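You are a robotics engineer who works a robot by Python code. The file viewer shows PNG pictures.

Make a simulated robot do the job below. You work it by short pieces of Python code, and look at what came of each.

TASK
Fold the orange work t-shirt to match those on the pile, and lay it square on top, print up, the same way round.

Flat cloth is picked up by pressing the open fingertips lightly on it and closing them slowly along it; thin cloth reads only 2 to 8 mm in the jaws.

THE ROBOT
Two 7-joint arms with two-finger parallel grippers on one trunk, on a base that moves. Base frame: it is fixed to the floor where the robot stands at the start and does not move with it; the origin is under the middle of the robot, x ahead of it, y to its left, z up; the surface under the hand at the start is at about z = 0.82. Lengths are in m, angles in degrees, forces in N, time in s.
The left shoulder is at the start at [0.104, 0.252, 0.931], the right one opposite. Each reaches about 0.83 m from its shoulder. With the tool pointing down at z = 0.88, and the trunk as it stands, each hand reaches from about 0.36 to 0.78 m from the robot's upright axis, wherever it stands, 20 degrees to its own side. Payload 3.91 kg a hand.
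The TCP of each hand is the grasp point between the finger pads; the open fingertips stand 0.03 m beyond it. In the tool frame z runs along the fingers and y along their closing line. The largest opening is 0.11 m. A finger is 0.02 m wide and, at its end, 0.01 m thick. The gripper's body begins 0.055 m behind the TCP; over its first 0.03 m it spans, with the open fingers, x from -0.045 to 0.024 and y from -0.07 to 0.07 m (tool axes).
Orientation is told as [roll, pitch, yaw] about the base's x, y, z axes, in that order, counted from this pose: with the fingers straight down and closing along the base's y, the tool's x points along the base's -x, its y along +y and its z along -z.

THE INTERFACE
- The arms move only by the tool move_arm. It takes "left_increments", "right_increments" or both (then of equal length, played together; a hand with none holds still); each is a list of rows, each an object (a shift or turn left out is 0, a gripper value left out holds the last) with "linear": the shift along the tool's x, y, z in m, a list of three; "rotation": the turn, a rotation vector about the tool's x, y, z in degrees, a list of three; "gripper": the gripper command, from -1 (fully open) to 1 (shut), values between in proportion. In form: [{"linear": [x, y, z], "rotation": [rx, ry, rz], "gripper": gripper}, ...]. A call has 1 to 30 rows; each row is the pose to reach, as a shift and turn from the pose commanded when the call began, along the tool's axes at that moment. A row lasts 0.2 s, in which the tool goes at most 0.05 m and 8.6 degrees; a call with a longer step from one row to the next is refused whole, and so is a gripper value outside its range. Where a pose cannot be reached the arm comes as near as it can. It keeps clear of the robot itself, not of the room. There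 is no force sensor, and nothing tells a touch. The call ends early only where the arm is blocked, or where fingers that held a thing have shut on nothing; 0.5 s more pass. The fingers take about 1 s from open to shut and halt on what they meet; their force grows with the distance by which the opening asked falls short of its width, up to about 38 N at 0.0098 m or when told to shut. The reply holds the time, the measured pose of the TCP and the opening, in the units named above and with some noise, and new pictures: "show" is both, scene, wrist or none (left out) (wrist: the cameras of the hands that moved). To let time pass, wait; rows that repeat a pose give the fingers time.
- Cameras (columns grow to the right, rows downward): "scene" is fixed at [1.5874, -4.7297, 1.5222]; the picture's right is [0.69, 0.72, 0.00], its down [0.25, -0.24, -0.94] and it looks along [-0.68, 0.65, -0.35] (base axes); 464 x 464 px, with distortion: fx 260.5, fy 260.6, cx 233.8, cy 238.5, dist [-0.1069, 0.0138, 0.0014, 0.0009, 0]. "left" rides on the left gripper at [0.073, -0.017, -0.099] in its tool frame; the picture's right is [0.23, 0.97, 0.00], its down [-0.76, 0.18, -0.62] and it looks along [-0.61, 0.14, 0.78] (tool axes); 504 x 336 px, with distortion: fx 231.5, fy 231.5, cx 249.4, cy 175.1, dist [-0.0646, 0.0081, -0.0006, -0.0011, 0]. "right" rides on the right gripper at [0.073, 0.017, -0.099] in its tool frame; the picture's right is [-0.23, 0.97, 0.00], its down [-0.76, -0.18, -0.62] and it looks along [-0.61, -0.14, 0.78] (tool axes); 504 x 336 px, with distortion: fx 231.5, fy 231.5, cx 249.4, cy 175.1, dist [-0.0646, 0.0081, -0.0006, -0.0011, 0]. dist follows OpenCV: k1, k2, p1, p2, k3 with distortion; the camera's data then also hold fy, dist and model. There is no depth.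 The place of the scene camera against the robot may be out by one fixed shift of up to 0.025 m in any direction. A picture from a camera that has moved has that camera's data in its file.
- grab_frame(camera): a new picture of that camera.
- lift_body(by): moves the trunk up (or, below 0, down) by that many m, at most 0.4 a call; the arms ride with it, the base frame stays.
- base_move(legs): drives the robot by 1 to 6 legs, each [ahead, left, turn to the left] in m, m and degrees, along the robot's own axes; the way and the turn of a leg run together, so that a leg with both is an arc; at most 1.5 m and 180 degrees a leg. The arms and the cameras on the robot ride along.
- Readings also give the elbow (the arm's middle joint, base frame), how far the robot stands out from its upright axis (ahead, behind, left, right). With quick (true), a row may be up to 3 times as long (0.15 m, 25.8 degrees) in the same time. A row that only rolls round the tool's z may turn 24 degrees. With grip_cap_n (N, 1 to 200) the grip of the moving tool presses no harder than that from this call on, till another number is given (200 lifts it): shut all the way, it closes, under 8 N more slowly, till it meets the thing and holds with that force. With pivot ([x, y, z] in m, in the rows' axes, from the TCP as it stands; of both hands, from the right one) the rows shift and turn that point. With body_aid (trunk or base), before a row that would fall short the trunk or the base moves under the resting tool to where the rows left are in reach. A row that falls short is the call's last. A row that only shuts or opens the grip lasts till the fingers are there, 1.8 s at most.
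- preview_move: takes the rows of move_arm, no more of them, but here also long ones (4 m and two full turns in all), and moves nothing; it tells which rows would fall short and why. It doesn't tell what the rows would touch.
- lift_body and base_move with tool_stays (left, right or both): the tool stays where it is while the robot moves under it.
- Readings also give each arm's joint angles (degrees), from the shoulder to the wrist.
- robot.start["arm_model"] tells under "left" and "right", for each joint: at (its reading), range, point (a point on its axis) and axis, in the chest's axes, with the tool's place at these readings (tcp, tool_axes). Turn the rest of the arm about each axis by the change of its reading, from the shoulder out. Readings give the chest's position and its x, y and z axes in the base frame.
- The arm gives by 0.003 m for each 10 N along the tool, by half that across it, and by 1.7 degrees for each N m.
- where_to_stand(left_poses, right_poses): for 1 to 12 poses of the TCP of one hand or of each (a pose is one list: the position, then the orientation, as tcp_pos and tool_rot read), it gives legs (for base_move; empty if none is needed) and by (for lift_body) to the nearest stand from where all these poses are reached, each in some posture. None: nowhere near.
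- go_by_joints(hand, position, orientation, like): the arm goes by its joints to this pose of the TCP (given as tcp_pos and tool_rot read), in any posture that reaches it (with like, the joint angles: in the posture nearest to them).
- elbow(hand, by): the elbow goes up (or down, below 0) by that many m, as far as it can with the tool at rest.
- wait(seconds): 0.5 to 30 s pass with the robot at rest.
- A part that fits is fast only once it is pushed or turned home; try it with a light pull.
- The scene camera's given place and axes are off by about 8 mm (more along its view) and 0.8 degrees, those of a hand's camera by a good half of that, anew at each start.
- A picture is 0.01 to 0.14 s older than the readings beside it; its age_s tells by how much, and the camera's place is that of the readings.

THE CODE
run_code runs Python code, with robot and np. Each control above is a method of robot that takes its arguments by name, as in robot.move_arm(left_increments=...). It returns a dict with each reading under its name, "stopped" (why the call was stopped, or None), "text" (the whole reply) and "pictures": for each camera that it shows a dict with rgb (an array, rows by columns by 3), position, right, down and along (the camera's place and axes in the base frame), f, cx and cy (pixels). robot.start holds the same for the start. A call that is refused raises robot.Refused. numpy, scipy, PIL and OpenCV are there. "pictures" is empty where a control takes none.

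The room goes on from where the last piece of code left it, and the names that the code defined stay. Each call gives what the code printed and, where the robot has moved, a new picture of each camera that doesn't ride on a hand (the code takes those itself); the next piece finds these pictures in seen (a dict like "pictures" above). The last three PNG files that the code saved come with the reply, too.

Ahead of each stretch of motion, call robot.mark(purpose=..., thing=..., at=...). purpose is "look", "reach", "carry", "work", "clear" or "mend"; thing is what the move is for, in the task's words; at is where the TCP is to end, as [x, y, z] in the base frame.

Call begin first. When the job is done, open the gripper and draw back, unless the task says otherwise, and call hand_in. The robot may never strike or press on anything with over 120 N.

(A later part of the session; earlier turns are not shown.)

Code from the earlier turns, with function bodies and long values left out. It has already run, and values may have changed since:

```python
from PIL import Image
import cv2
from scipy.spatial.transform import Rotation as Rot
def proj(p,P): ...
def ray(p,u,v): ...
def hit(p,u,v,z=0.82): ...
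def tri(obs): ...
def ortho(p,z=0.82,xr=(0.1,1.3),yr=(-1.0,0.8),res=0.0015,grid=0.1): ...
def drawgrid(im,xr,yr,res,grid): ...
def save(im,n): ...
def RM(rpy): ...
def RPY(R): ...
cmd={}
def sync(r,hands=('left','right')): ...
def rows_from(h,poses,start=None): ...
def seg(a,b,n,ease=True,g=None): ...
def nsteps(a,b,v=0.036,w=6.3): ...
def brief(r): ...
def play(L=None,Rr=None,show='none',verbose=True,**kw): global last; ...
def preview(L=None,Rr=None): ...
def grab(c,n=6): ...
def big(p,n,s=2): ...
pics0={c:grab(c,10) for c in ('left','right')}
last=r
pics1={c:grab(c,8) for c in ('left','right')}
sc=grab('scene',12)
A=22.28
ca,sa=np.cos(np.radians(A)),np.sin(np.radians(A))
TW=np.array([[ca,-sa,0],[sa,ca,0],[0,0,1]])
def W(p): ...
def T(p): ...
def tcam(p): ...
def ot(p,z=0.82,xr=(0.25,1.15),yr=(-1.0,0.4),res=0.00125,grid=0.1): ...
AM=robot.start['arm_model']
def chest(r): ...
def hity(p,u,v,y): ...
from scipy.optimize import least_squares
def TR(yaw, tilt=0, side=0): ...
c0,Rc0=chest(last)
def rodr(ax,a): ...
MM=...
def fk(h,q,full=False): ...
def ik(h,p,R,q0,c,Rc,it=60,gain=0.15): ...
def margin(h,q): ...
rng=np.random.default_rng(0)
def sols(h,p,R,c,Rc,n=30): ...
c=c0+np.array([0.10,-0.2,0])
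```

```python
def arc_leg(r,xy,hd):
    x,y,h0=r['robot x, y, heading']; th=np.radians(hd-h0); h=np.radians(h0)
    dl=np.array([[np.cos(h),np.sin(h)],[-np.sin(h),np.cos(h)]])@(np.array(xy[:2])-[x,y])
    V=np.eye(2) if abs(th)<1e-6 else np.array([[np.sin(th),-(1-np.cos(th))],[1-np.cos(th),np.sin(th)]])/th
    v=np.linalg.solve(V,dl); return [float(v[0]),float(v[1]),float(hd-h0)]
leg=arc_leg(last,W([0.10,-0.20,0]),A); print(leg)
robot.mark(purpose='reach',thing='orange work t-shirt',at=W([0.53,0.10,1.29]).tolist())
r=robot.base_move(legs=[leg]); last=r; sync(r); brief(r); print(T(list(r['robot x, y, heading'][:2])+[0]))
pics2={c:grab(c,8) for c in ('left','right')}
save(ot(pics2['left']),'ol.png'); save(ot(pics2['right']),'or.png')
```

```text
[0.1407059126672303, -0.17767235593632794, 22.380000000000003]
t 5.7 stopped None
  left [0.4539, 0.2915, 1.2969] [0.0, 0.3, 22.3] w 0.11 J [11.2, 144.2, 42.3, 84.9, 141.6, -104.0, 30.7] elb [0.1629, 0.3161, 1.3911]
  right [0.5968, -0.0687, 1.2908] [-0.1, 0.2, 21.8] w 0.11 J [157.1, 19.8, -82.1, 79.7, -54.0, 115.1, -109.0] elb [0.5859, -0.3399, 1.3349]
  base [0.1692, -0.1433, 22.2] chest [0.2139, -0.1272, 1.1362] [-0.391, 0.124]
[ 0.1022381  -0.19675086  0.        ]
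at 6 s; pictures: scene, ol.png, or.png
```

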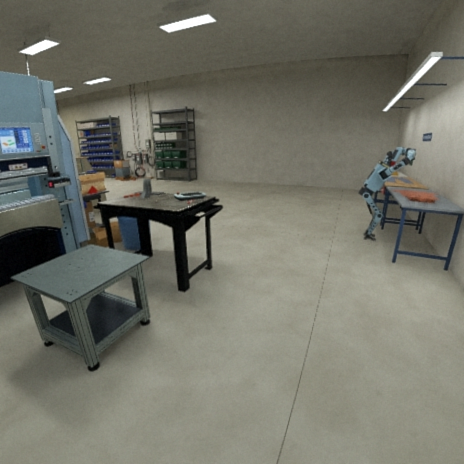

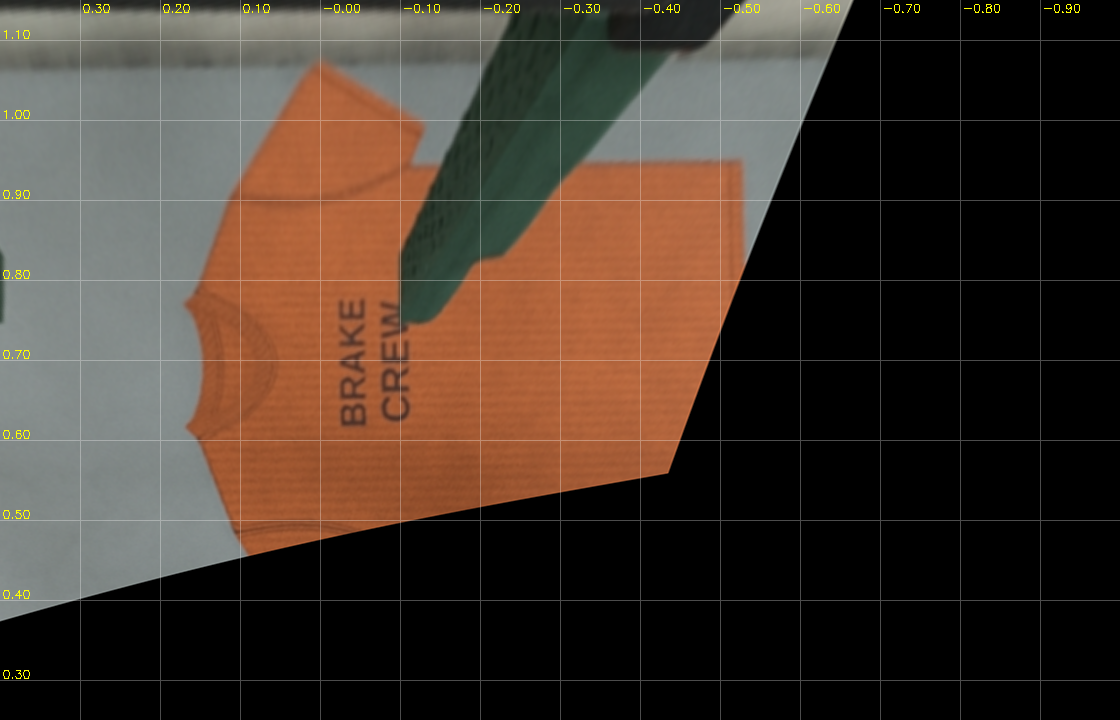

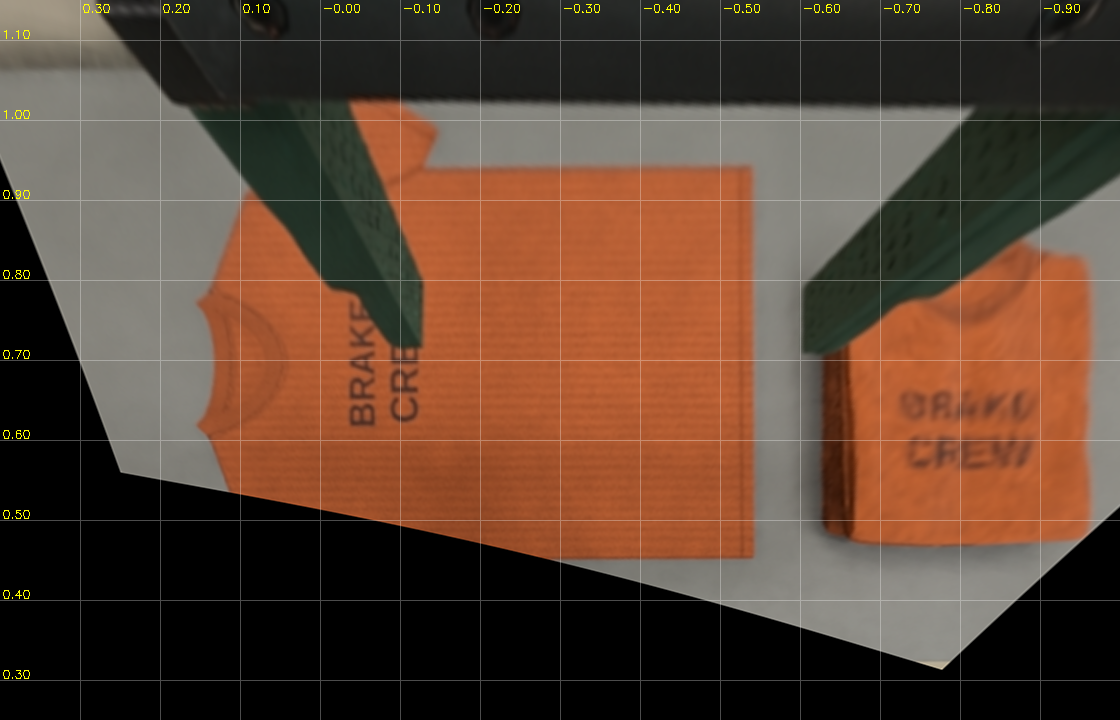

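```python
def chestT(r):
    c,Rc=chest(r); return TW.T@c,TW.T@Rc
cT,RcT=chestT(last); print(cT,RcT.round(3))
qs={}
for h,u,q0 in (('left',0.12,[99,61,-81,110,79,-85,-41]),('right',-0.52,[103,62,-88,110,-100,83,-41])):
    for z in (1.0,1.1,1.15,1.2):
        q,e,er=ik(h,[0.565,u,z],TR(-90),q0,cT,RcT,120); print(h,z,q.round(0),round(e,4),(cT+RcT@fk(h,q,True)[2][3]).round(2)); qs[h,z]=q
for h,z in (('left',1.1),('right',1.2)):
    q0=np.array(last[h+'_joint angles'])
    for t in np.linspace(0,1,7):
        p,R=fk(h,q0*(1-t)+qs[h,z]*t); print(h,(cT+RcT@p).round(2),(RcT@R)[:,2].round(2))
```

```text
[ 0.14970494 -0.1988001   1.1362    ] [[ 0.886  0.004  0.464]
 [-0.004  1.    -0.002]
 [-0.464 -0.     0.886]]
left 1.0 [125.  63. -88. 112.  96. -97. -40.] 0.0 [0.35 0.33 1.15]
left 1.1 [ 139.   59.  -88.  106.  106. -106.  -41.] 0.0 [0.35 0.32 1.2 ]
left 1.15 [ 145.   57.  -88.  101.  110. -111.  -42.] 0.0 [0.35 0.31 1.22]
left 1.2 [ 151.   53.  -89.   94.  113. -115.  -43.] 0.0 [0.36 0.3  1.25]
right 1.0 [127.  62. -90. 112. -83.  96. -41.] 0.0 [ 0.34 -0.73  1.16]
right 1.1 [140.  59. -90. 105. -73. 105. -42.] 0.0 [ 0.35 -0.72  1.2 ]
right 1.15 [146.  56. -91. 100. -69. 110. -43.] 0.0 [ 0.35 -0.71  1.23]
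right 1.2 [152.  53. -92.  94. -66. 114. -44.] 0.0 [ 0.35 -0.7   1.25]
left [0.53 0.1  1.3 ] [-0.01  0.   -1.  ]
left [0.48 0.25 1.29] [ 0.11 -0.08 -0.99]
left [0.44 0.33 1.22] [ 0.15 -0.23 -0.96]
left [0.45 0.33 1.14] [ 0.12 -0.38 -0.92]
left [0.5  0.28 1.09] [ 0.02 -0.42 -0.91]
left [0.54 0.19 1.08] [-0.05 -0.3  -0.95]
left [0.56 0.12 1.1 ] [ 0. -0. -1.]
right [ 0.53 -0.29  1.29] [-0. -0. -1.]
right [ 0.54 -0.33  1.28] [ 0.01  0.   -1.  ]
right [ 0.55 -0.37  1.27] [ 0.01  0.   -1.  ]
right [ 0.56 -0.41  1.26] [ 0.02  0.01 -1.  ]
right [ 0.57 -0.45  1.24] [ 0.02  0.   -1.  ]
right [ 0.57 -0.48  1.22] [ 0.01  0.   -1.  ]
right [ 0.56 -0.52  1.2 ] [ 0. -0. -1.]
at 6 s; pictures: none, as the robot has not moved
```

```python
def WP(p,yaw=-90,tilt=0,side=0,g=None): return (W(p),TW@TR(yaw,tilt,side),g)
def briefT(r):
    print('t',r.get('t'),'stopped',r['stopped'])
    for h in ('left','right'):
        print(' ',h,T(r[h+'_tcp_pos']).round(4),RPY(TW.T@RM(r[h+'_tool_rot'])).round(1),'w',r[h+'_gripper_width'],'J',r[h+'_joint angles'],'cmd',T(cmd[h][0]).round(4))
    print('  base',T(list(r['robot x, y, heading'][:2])+[0]).round(3),round(r['robot x, y, heading'][2]-A,1),'chest',T(r['chest position']).round(3))
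brief=briefT
for h,p,z in (('right',[0.565,-0.52,1.17],1.15),('left',[0.565,0.12,1.0],1.0)):
    P=WP(p); robot.mark(purpose='reach',thing='orange work t-shirt',at=P[0].tolist())
    r=robot.go_by_joints(hand=h,position=P[0].tolist(),orientation=RPY(P[1]).tolist(),like=qs[h,z].tolist()); last=r
    cmd[h]=P[:2]; brief(r)
pics3={c:grab(c,10) for c in ('left','right')}
big(pics3['right'],'r.png'); save(ot(pics3['left'],xr=(0.3,0.9),yr=(-0.3,0.3),res=0.0007,grid=0.05),'ol.png'); save(ot(pics3['right'],z=0.87,xr=(0.35,0.95),yr=(-1.0,-0.4),res=0.0007,grid=0.05),'or.png')
```

```text
t 7.9 stopped None
  left [0.5307 0.0975 1.2971] [0.  0.3 0. ] w 0.11 J [11.2, 144.2, 42.3, 84.9, 141.6, -104.0, 30.7] cmd [0.5305 0.0976 1.2969]
  right [ 0.5648 -0.5203  1.1697] [  0.2   0.2 -89.9] w 0.11 J [150.8, 54.9, -93.9, 97.9, -67.1, 109.7, -44.0] cmd [ 0.565 -0.52   1.17 ]
  base [ 0.102 -0.197  0.   ] -0.1 chest [ 0.15  -0.199  1.136]
t 13.2 stopped None
  left [0.5649 0.12   1.0002] [ -0.1  -0.2 -89.9] w 0.11 J [121.0, 62.8, -82.7, 112.2, 95.5, -98.8, -39.7] cmd [0.565 0.12  1.   ]
  right [ 0.5648 -0.5205  1.1702] [  0.2   0.2 -89.8] w 0.11 J [150.6, 54.9, -93.3, 97.8, -67.2, 110.2, -44.0] cmd [ 0.565 -0.52   1.17 ]
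  base [ 0.102 -0.197  0.   ] -0.1 chest [ 0.15  -0.199  1.135]
at 13 s; pictures: scene, r.png, ol.png, or.png
```

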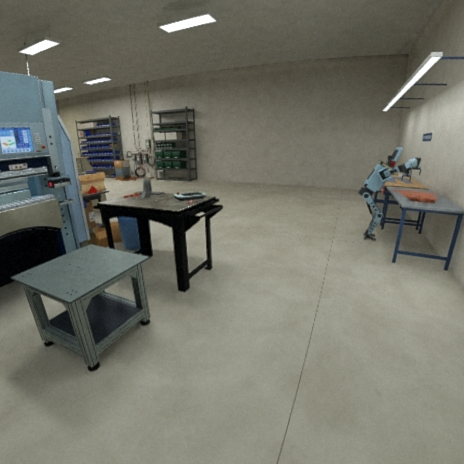

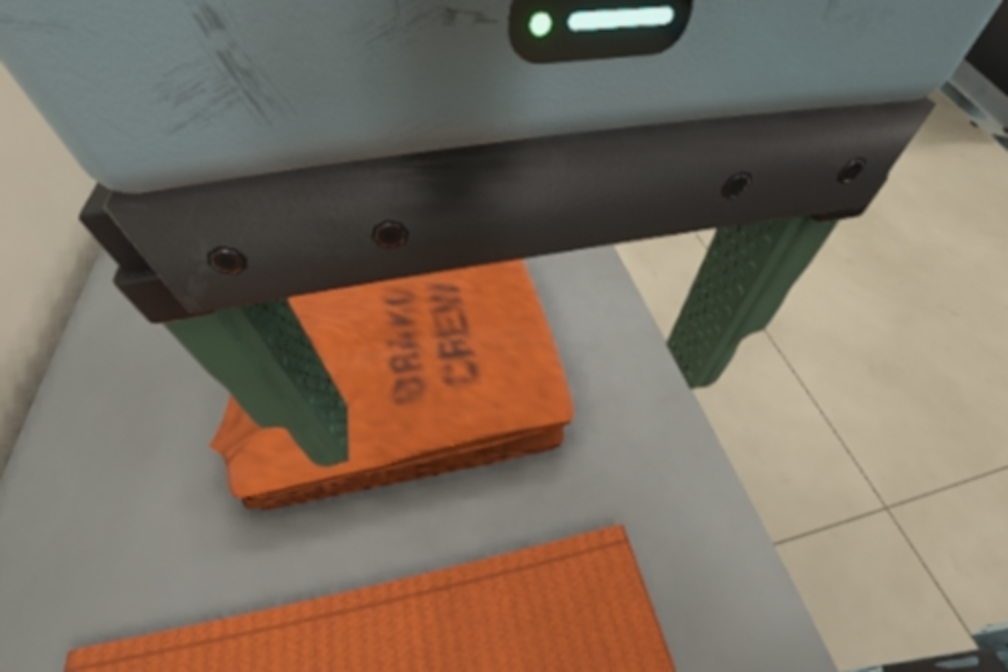

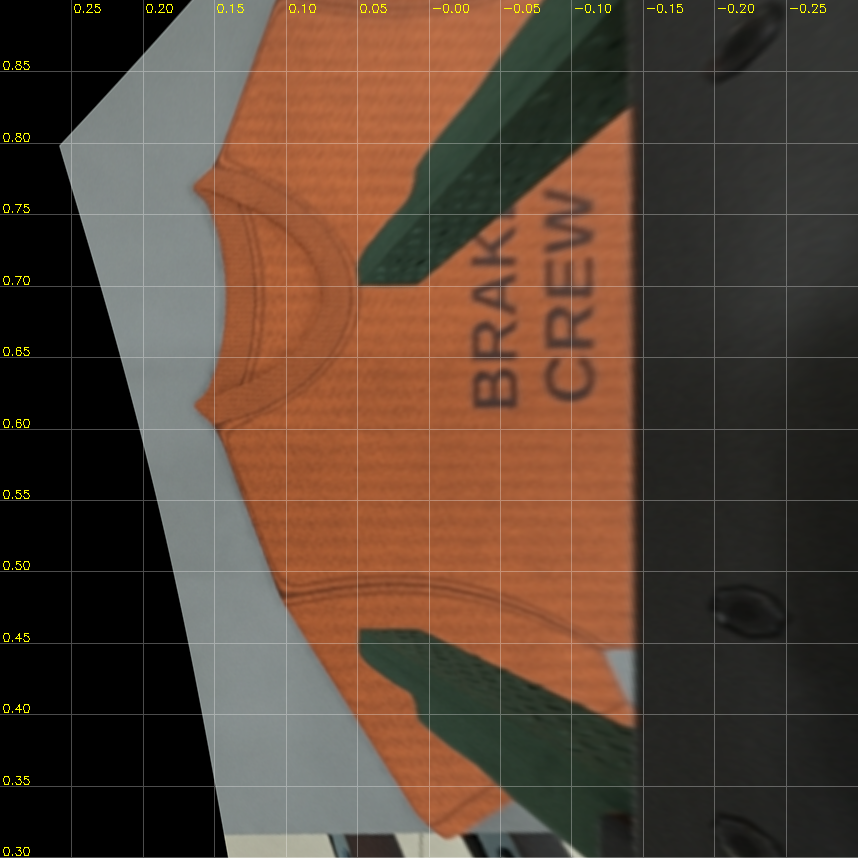

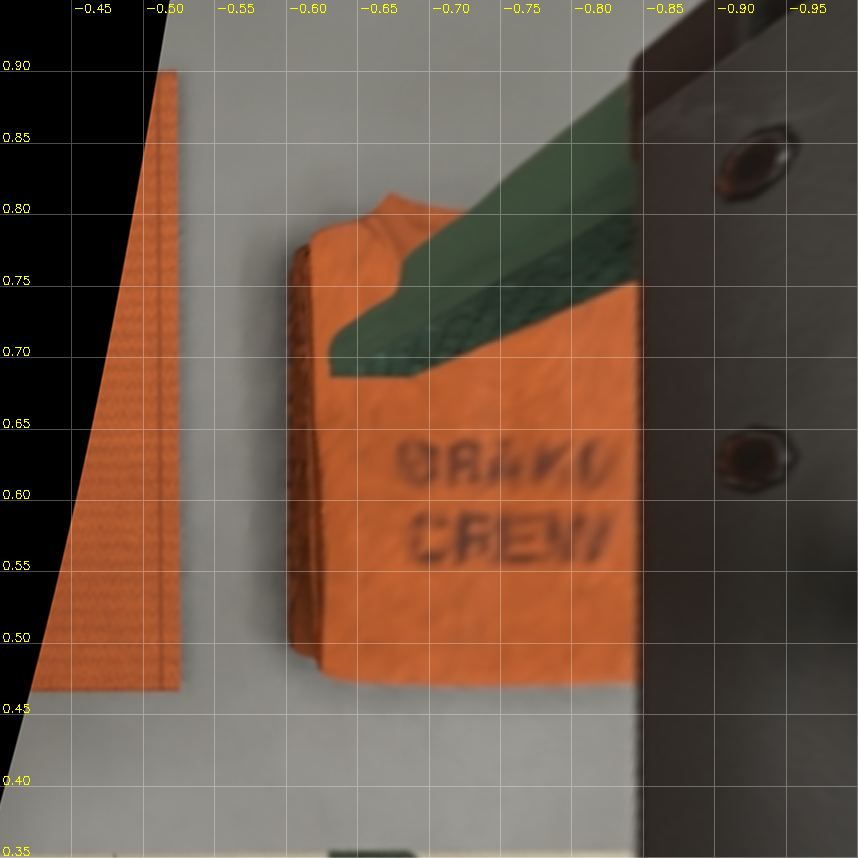

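```python
def orange(im):
    im=im.astype(float); return (im[...,0]-im[...,2])/(im.sum(-1)+30)
for z in (0.86,0.87,0.88):
    pass
tiles=[]
for z in (0.85,0.865,0.88):
    row=[ot(p,z=z,xr=(0.42,0.88),yr=(-0.95,-0.55),res=0.00125,grid=0.05) for p in (pics1['right'],pics2['right'],pics3['right'],pics1['left'])]
    tiles.append(np.hstack(row))
save(np.vstack(tiles),'pile.png')
Image.fromarray(pics2['right']['rgb'][40:200,20:200]).resize((1080,960),Image.BICUBIC).rotate(180).save('p2.png')
```

```text
at 13 s; pictures: pile.png, p2.png
```

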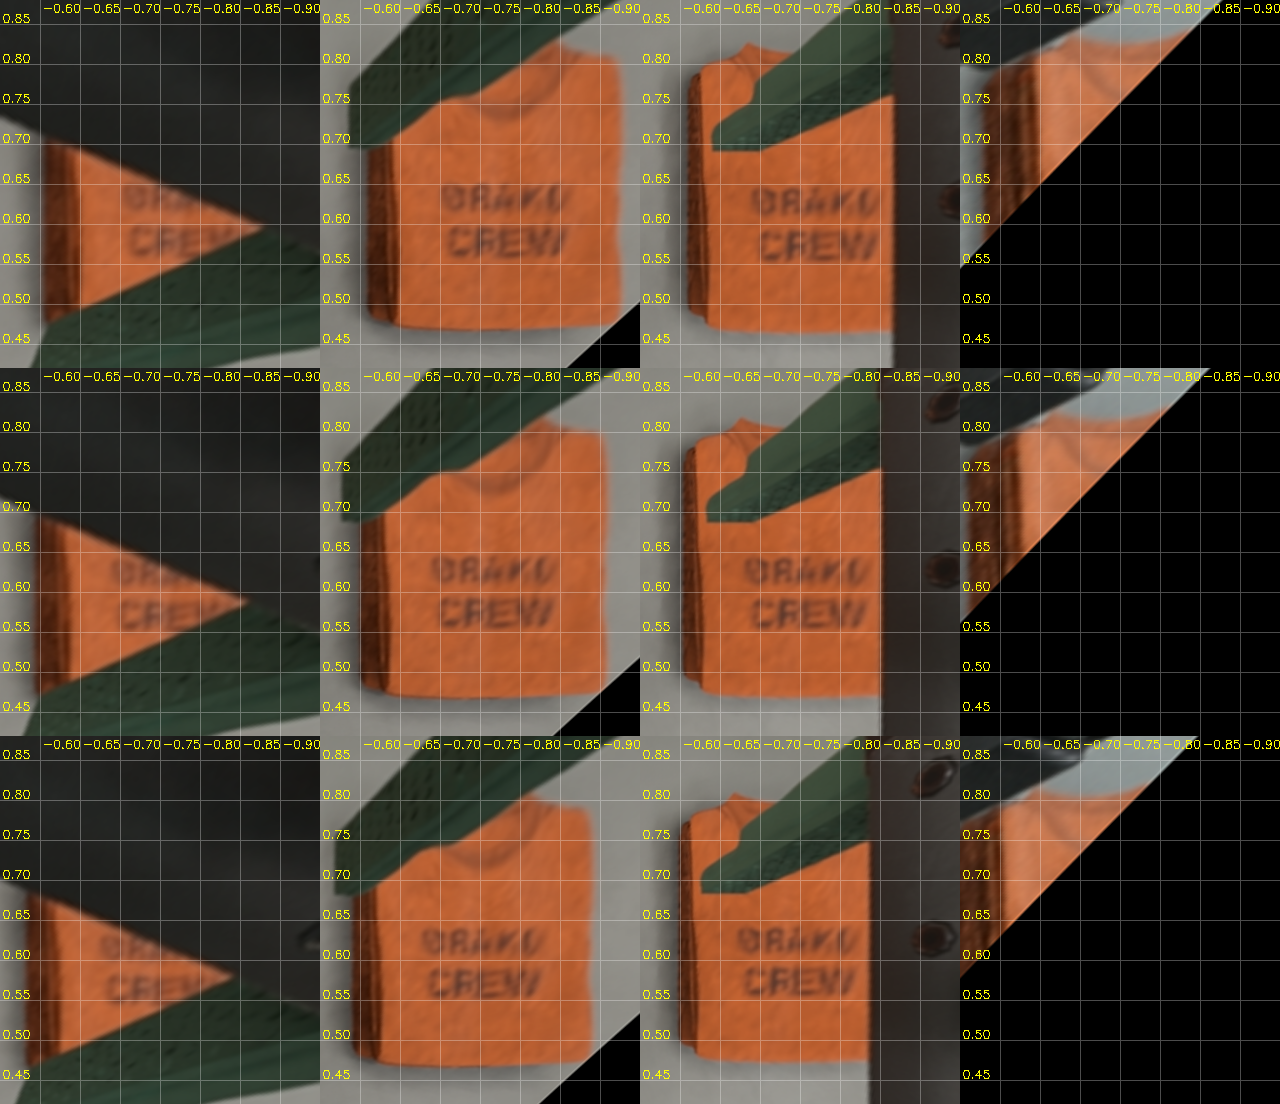

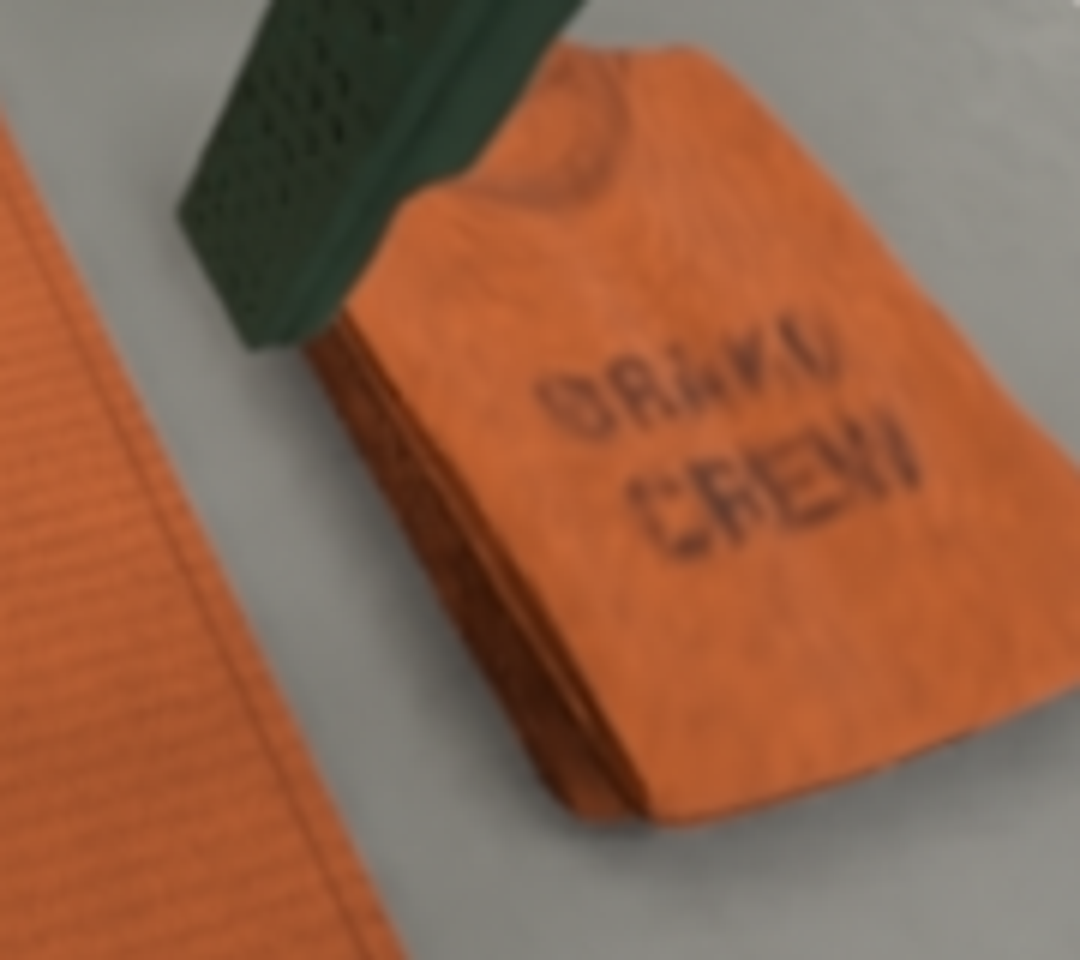

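```python
polys={'left':[[(110,370),(210,250),(270,210),(330,210),(330,295),(255,415)],[(0,460),(45,400),(85,355),(560,445),(835,475),(915,605),(935,672),(0,672)],[(685,490),(630,345),(655,285),(705,290),(755,350),(830,485)]],
'right':[[(155,455),(230,335),(290,273),(330,273),(353,330),(300,440)],[(710,375),(647,265),(647,198),(705,195),(760,235),(855,345)],[(0,660),(65,565),(135,443),(865,337),(940,445),(1008,590),(1008,672),(0,672)]]}
free={}
for h in polys:
    m=np.ones((336,504),np.uint8)
    for P in polys[h]: cv2.fillPoly(m,[(np.array(P)/2).astype(np.int32)],0)
    free[h]=cv2.erode(m,np.ones((5,5),np.uint8))
def corr(p,x):
    B=np.stack([p['right'],p['down'],p['along']],1); q=dict(p)
    q['position']=p['position']+B@(np.array(x[:3])*1e-3); B2=B@Rot.from_rotvec(x[3:6],degrees=True).as_matrix()
    q['right'],q['down'],q['along']=B2.T; return q
# outline points of the shirt in every picture
from scipy.spatial import cKDTree
def outline(p,h):
    o=cv2.GaussianBlur(orange(p['rgb']).astype(np.float32),(0,0),0.7)
    rb=cv2.GaussianBlur(p['rgb'][...,0].astype(np.float32)-p['rgb'][...,2],(0,0),0.7)
    fg=np.median(rb[(o>0.25)&(free[h]>0)]); bg=np.median(rb[(o<0.05)&(free[h]>0)])
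    s=4; up=cv2.resize(rb,None,fx=s,fy=s,interpolation=cv2.INTER_CUBIC); m=(up>(fg+bg)/2).astype(np.uint8)
    cs,_=cv2.findContours(m,cv2.RETR_EXTERNAL,cv2.CHAIN_APPROX_NONE)
    pts=np.vstack([c[::4,0] for c in cs if len(c)>200]); pts=(pts+0.5)/s-0.5
    ok=(pts[:,0]>3)&(pts[:,0]<500)&(pts[:,1]>3)&(pts[:,1]<332); pts=pts[ok]; pts=pts[free[h][pts[:,1].astype(int),pts[:,0].astype(int)]>0]
    K=np.array([[p['f'],0,p['cx']],[0,p['fy'],p['cy']],[0,0,1]])
    return cv2.undistortPoints(pts.reshape(-1,1,2).astype(float),K,np.array(p['dist'],float))[:,0]
def hits(p,xy,z):
    d=xy[:,:1]*p['right']+xy[:,1:]*p['down']+p['along']; return (p['position']+d*((z-p['position'][2])/d[:,2:]))[:,:2]
obs=[]
for S in (pics0,pics1,pics2,pics3):
    for h in S:
        p=tcam(S[h]); xy=outline(p,h); P=hits(p,xy,0.822); k=(P[:,1]>-0.57)&(P[:,1]<0.2)&(P[:,0]>0.3)&(P[:,0]<1.1); obs.append((h,p,xy[k]))
half=np.array([(0,0.14),(0.04,0.142),(0.065,0.15),(0.078,0.163),(0.093,0.148),(0.207,0.108),(0.38,-0.005),(0.297,-0.138),(0.247,-0.12),(0.247,-0.537),(0,-0.537)])
def shape(y):
    hf=half+y[3:].reshape(-1,2)*1e-3; hf[0,0]=hf[-1,0]=0
    P=np.vstack([hf,(hf*[-1,1])[::-1][1:-1]]); a=np.radians(y[2]); return P@np.array([[np.cos(a),np.sin(a)],[-np.sin(a),np.cos(a)]])+[0.695+y[0]*1e-3,0]
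def sd(P,poly):
    a=poly;b=np.roll(poly,-1,0);ab=b-a;ap=P[:,None]-a;t=np.clip((ap*ab).sum(-1)/(ab*ab).sum(-1),0,1)
    dv=ap-t[...,None]*ab;dn=np.linalg.norm(dv,axis=-1);i=dn.argmin(1);n=np.arange(len(P))
    return dn[n,i]*np.sign(ab[i,0]*dv[n,i,1]-ab[i,1]*dv[n,i,0])
def res(x):
    poly=shape(x[13:]); out=[]
    for h,p,xy in obs:
        out.append(sd(hits(corr(p,x[:6] if h=='left' else x[6:12]),xy,0.822+x[12]*1e-3),poly)*1000/6)
    return np.r_[np.concatenate(out),x[:3]/3,x[3:6]/0.4,x[6:9]/3,x[9:12]/0.4,x[12]/4,x[13:]/30]
s=least_squares(res,np.zeros(13+3+half.size),loss='soft_l1',f_scale=0.5,diff_step=None)
x=s.x; print(x[:13].round(2),x[13:16].round(2),np.median(np.abs(s.fun))*6); print(shape(x[13:]).round(3))
CAL={'left':x[:6].copy(),'right':x[6:12].copy()}; shirt=shape(x[13:])
tiles=[]
for z in (0.86,0.87,0.88):
    tiles.append(np.hstack([ot(corr(p,CAL[h]),z=z,xr=(0.42,0.88),yr=(-0.95,-0.55),res=0.00125,grid=0.05) for p,h in ((pics1['right'],'right'),(pics2['right'],'right'),(pics3['right'],'right'),(pics1['left'],'left'))]))
save(np.vstack(tiles),'pile.png')
```

```text
[ 0.69 -6.67 -2.93 -0.25  0.21 -0.38  2.3   0.32 -3.66 -0.08  0.84 -0.53
 -4.69] [-0.63  0.    1.05] 0.5202417520663122
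[[ 0.692  0.148]
 [ 0.728  0.152]
 [ 0.755  0.162]
 [ 0.769  0.172]
 [ 0.785  0.157]
 [ 0.909  0.113]
 [ 1.081  0.008]
 [ 0.991 -0.13 ]
 [ 0.943 -0.11 ]
 [ 0.951 -0.529]
 [ 0.704 -0.533]
 [ 0.458 -0.538]
 [ 0.45  -0.119]
 [ 0.403 -0.141]
 [ 0.307 -0.006]
 [ 0.475  0.105]
 [ 0.598  0.154]
 [ 0.614  0.17 ]
 [ 0.628  0.159]
 [ 0.656  0.151]]
at 13 s; pictures: pile.png
```

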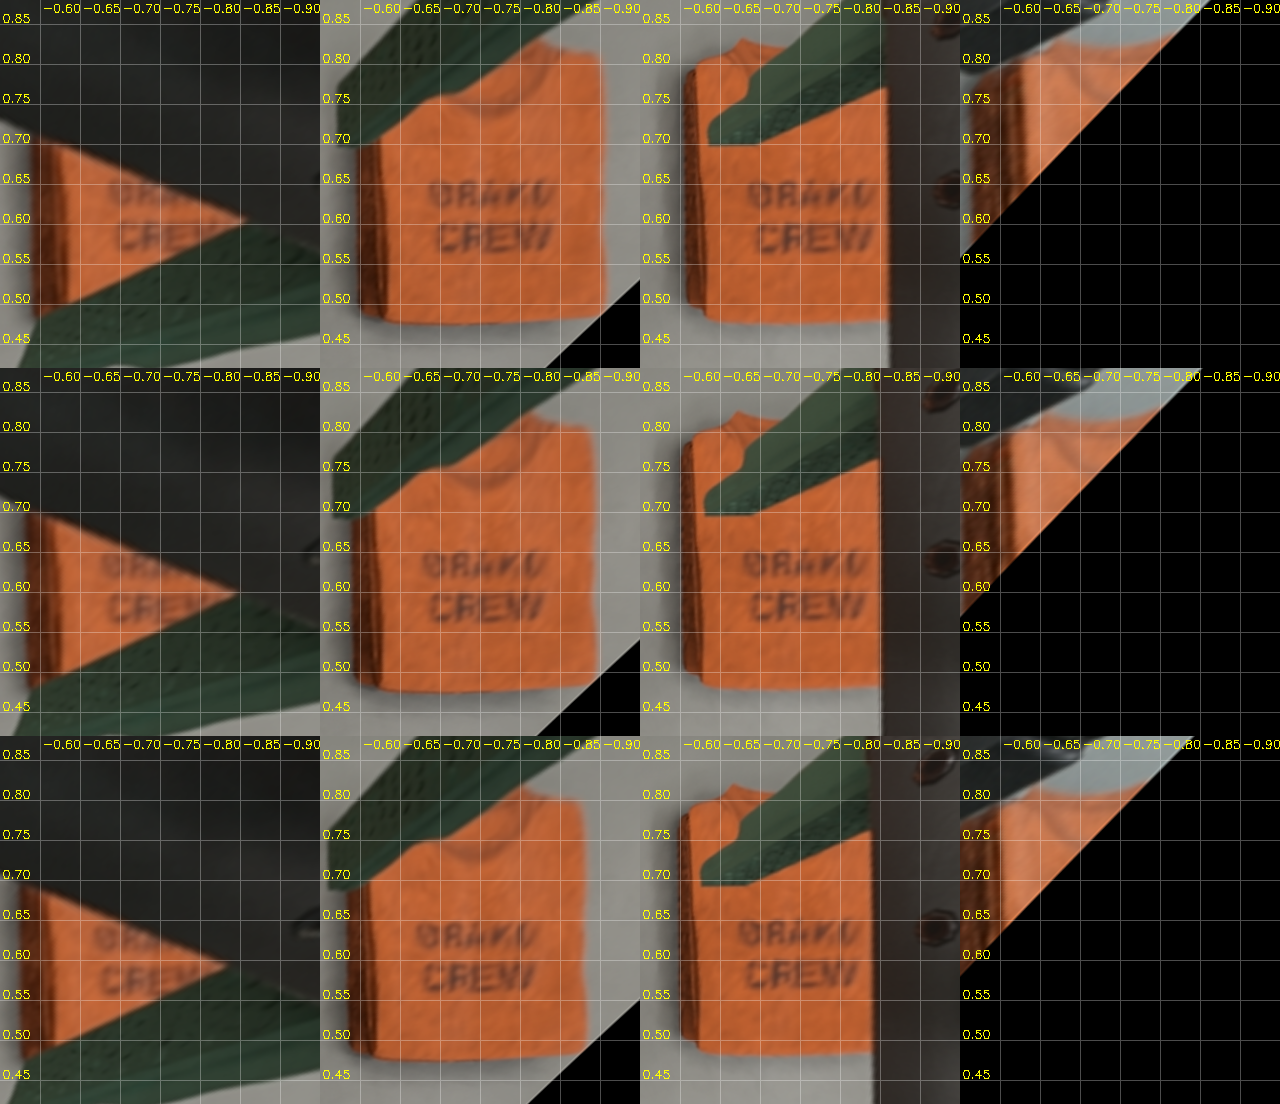

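```python
def G(w): return float(np.clip(1-2*w/0.11,-1,1))
def look(h,n=6): return corr(grab(h,n),CAL[h])
def both(l,r,n=None,gl=None,gr=None,ease=True,v=0.033):
    n=n or max(nsteps(cmd['left'],l,v),nsteps(cmd['right'],r,v))
    return seg(cmd['left'],l,n,ease,gl),seg(cmd['right'],r,n,ease,gr)
gL=np.array([0.553,0.112]); gR=np.array([0.565,-0.518])
l=WP([*gL,0.858]); r_=WP([*gR,0.858])
robot.mark(purpose='reach',thing='orange work t-shirt',at=W([*gL,0.849]).tolist())
L,R_=both(l,r_,gl=G(0.06),gr=G(0.06))
r=play(L,R_)
pl,pr=look('left'),look('right'); big(pl,'l.png'); big(pr,'r.png')
```

```text
t 15.6 stopped None
  left [0.5529 0.1124 0.8583] [  0.1  -0.1 -90. ] w 0.0596 J [106.8, 63.2, -90.8, 114.8, 81.1, -82.4, -37.6] cmd [0.553 0.112 0.858]
  right [ 0.5648 -0.5187  0.8577] [ -0.1  -0.1 -90.1] w 0.0604 J [119.8, 60.8, -106.5, 111.2, -94.4, 76.1, -39.5] cmd [ 0.565 -0.518  0.858]
  base [ 0.102 -0.197  0.   ] -0.1 chest [ 0.15  -0.199  1.136]
at 16 s; pictures: scene, l.png, r.png
```

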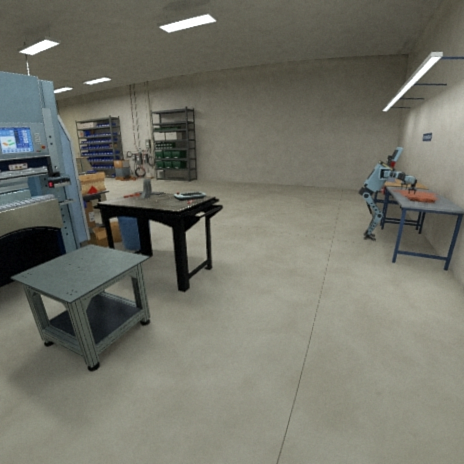

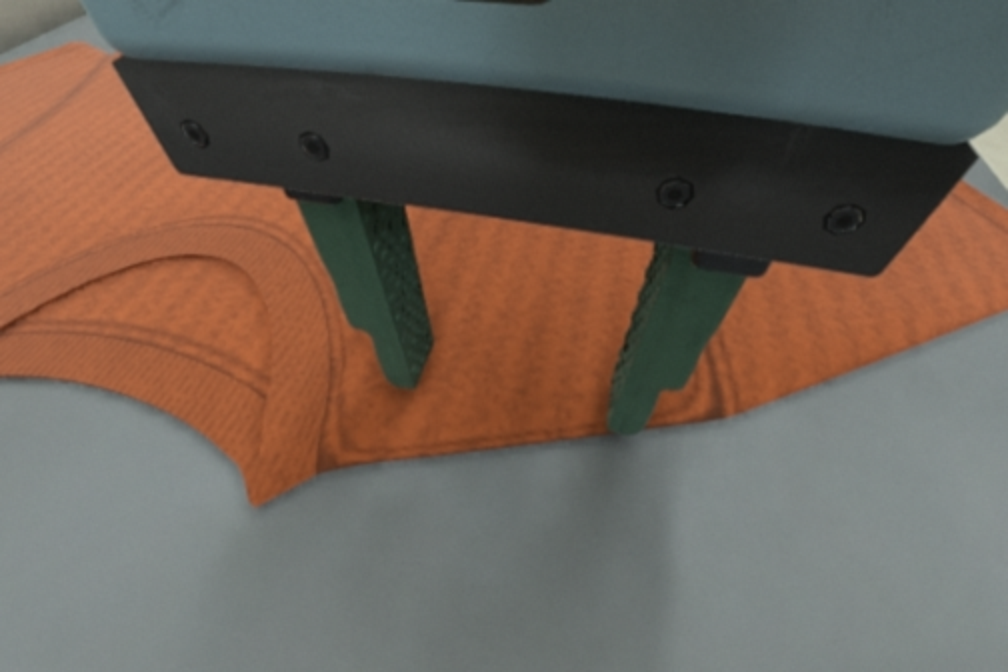

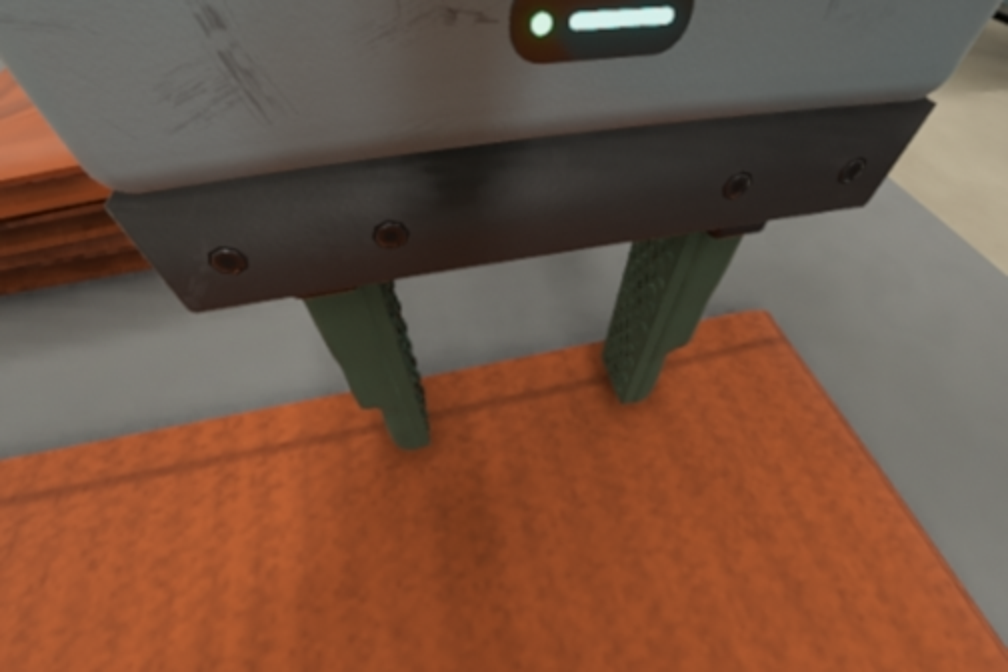

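```python
L,R_=both(WP([*gL,0.848]),WP([gR[0],gR[1]+0.002,0.848]),n=2)
r=play(L,R_)
pl,pr=look('left'),look('right'); big(pl,'l.png'); big(pr,'r.png')
```

```text
t 16.3 stopped None
  left [0.5527 0.1122 0.8517] [  0.2  -0.1 -90. ] w 0.0596 J [106.0, 62.9, -90.9, 114.3, 80.4, -81.7, -37.6] cmd [0.553 0.112 0.848]
  right [ 0.5652 -0.5162  0.8502] [  0.   -0.2 -90. ] w 0.0602 J [118.8, 60.2, -106.7, 110.8, -95.3, 75.3, -39.1] cmd [ 0.565 -0.516  0.848]
  base [ 0.102 -0.197  0.   ] -0.1 chest [ 0.149 -0.199  1.136]
at 16 s; pictures: scene, l.png, r.png
```

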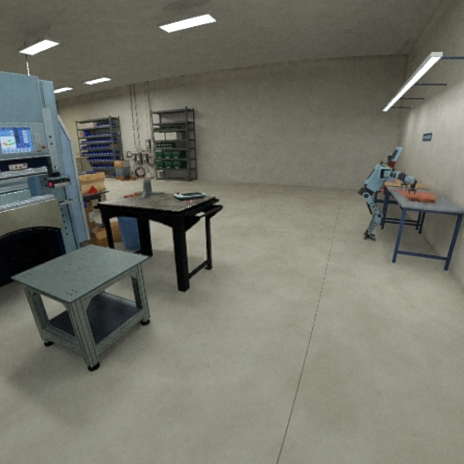

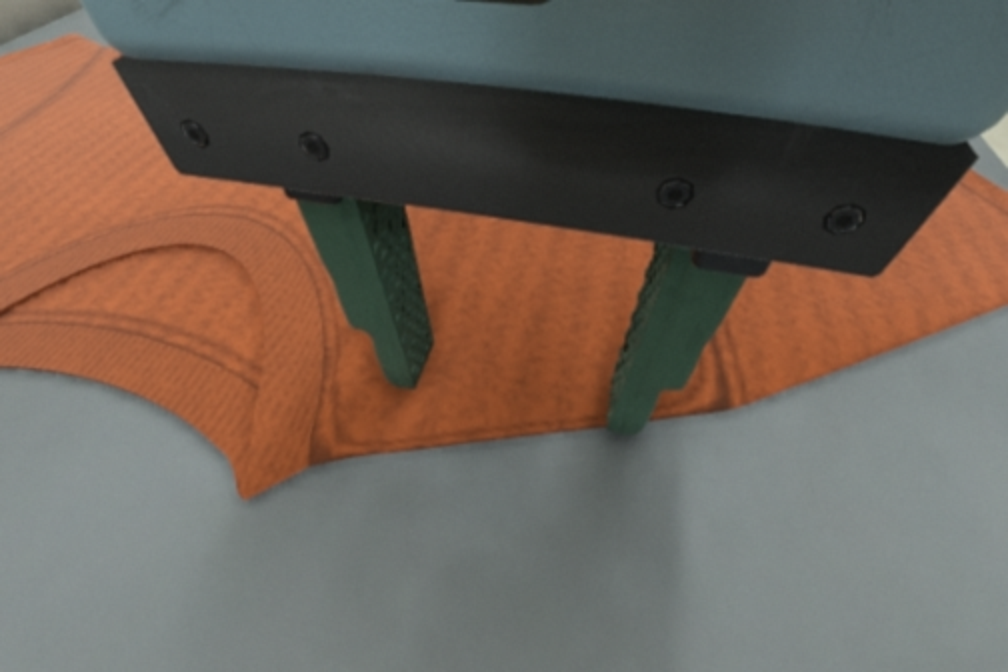

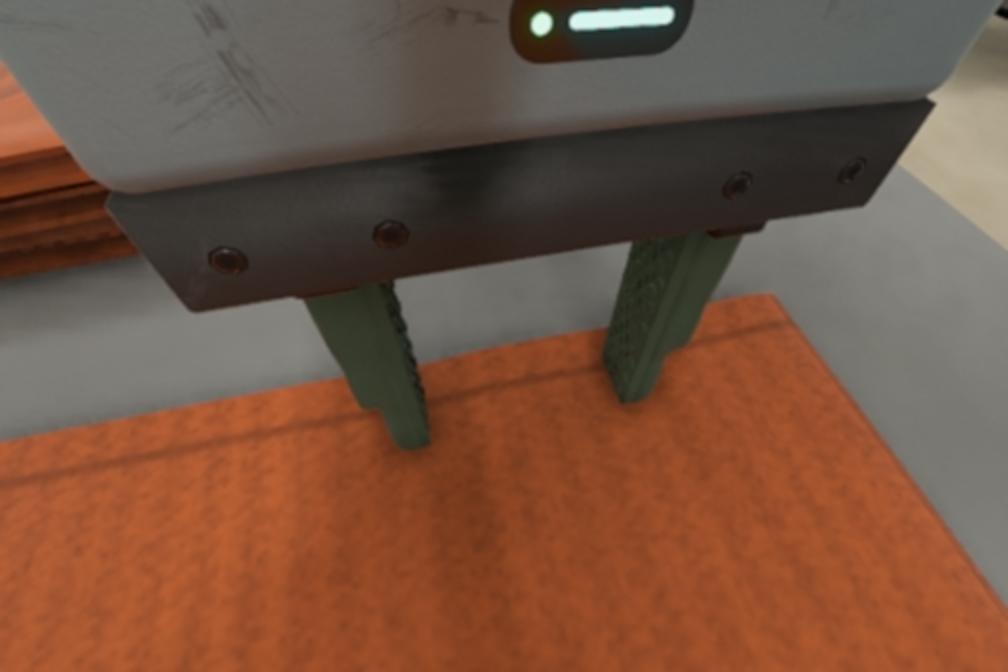

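```python
robot.mark(purpose='work',thing='orange work t-shirt',at=W([*gL,0.849]).tolist())
ws=[0.052,0.044,0.036,0.028,0.020,0.012,0.0]
l=WP([*gL,0.849]); r_=WP([gR[0],gR[1]+0.002,0.8475])
r=play([(l[0],l[1],G(w)) for w in ws],[(r_[0],r_[1],G(w)) for w in ws])
pl,pr=look('left'),look('right'); big(pl,'l.png'); big(pr,'r.png')
```

```text
t 24.7 stopped None
  left [0.553  0.1116 0.8519] [  0.4  -0.  -89.8] w 0.0038 J [105.7, 62.9, -90.8, 114.4, 80.0, -81.7, -37.2] cmd [0.553 0.112 0.849]
  right [ 0.5654 -0.5159  0.8501] [  0.1   0.3 -90.1] w 0.0062 J [119.8, 60.1, -108.2, 110.7, -94.7, 74.2, -39.1] cmd [ 0.565  -0.516   0.8475]
  base [ 0.102 -0.197  0.   ] -0.1 chest [ 0.149 -0.199  1.136]
at 25 s; pictures: scene, l.png, r.png
```

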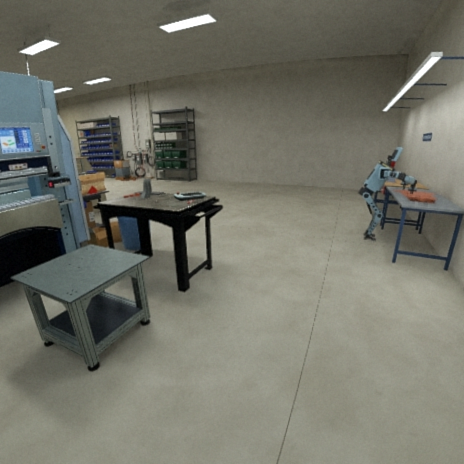

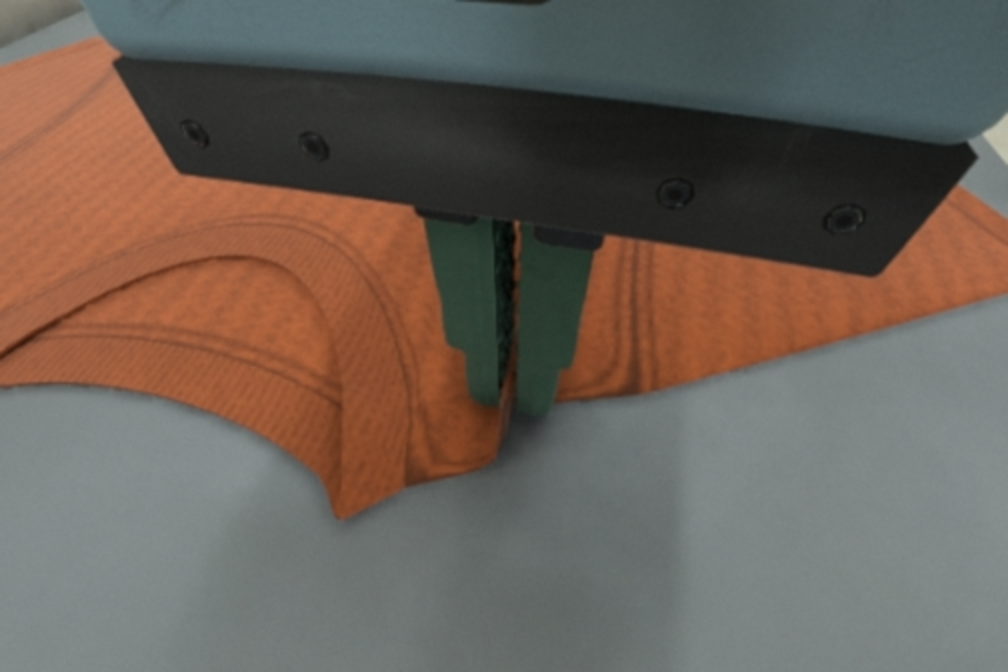

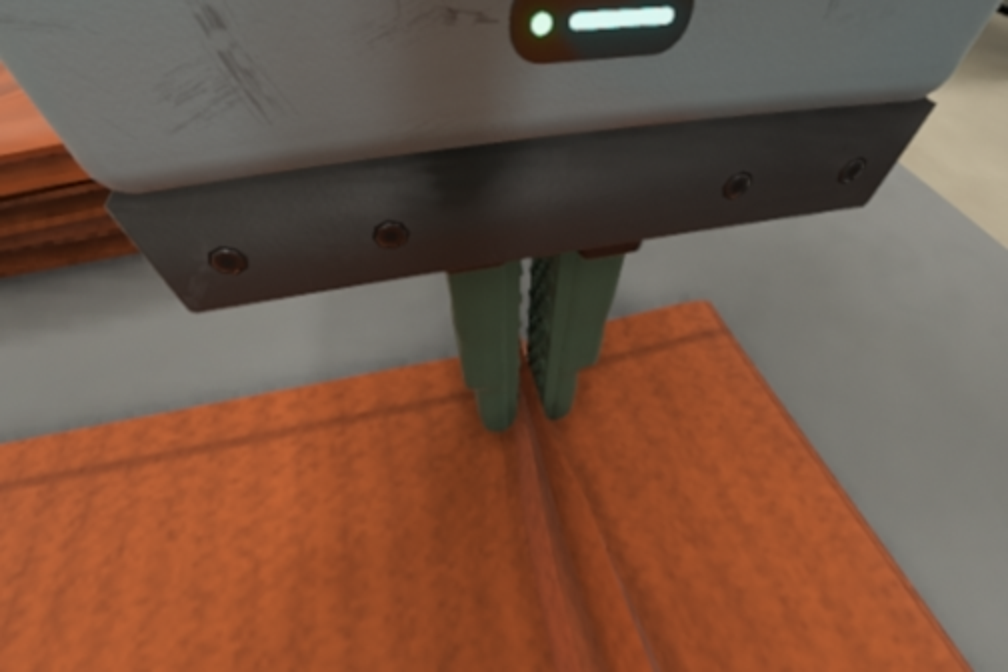

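```python
def path(pts,n,yaw=-90,g=None,ease=0.5):
    # pts rows: d,u,z,tilt[,yaw]; smooth curve by arc length
    from scipy.interpolate import PchipInterpolator
    pts=np.array(pts,float); s=np.r_[0,np.cumsum(np.linalg.norm(np.diff(pts[:,:3],axis=0),axis=1)+1e-6)]; f=PchipInterpolator(s/s[-1],pts)
    out=[]
    for i in range(1,n+1):
        t=i/n; t=(1-ease)*t+ease*(0.5-0.5*np.cos(np.pi*t)); q=f(t); out.append(WP(q[:3],q[4] if len(q)>4 else yaw,q[3],0,g))
    return out
L=path([[0.553,0.112,0.849,0],[0.565,0.114,0.90,1],[0.65,0.116,1.01,5],[0.755,0.116,1.11,10]],13)
R_=path([[0.565,-0.516,0.8475,0],[0.577,-0.518,0.90,1],[0.657,-0.520,1.01,5],[0.758,-0.520,1.11,10]],13)
pv=preview(L,R_)
```

```text
every row is in reach
at 25 s; pictures: scene
```

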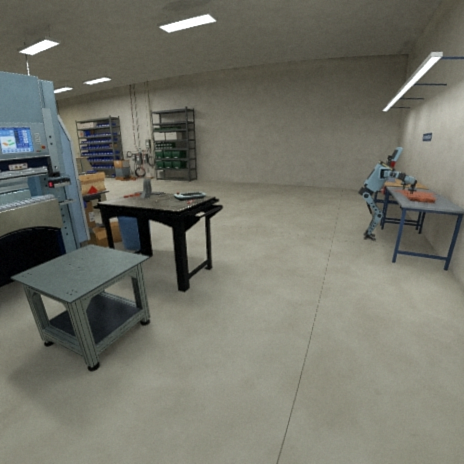

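```python
def scn(n='s.png'):
    sc=grab('scene',12); Image.fromarray(sc['rgb'][135:225,365:464]).resize((990,900),Image.BICUBIC).save(n); return sc
robot.mark(purpose='work',thing='orange work t-shirt',at=L[-1][0].tolist())
r=play(L,R_)
pl,pr=look('left'),look('right'); big(pl,'l.png'); big(pr,'r.png'); sc=scn()
```

```text
t 27.8 stopped None
  left [0.7552 0.1152 1.1098] [  9.8   0.2 -89.8] w 0.0038 J [130.9, 35.1, -81.9, 60.6, 87.2, -100.2, -64.2] cmd [0.755 0.116 1.11 ]
  right [ 0.7579 -0.5195  1.1093] [  9.7   0.  -90.1] w 0.006 J [137.8, 34.2, -96.6, 58.3, -82.3, 93.8, -66.3] cmd [ 0.758 -0.52   1.11 ]
  base [ 0.102 -0.197  0.   ] -0.1 chest [ 0.15  -0.199  1.136]
at 29 s; pictures: scene, l.png, r.png, s.png
```

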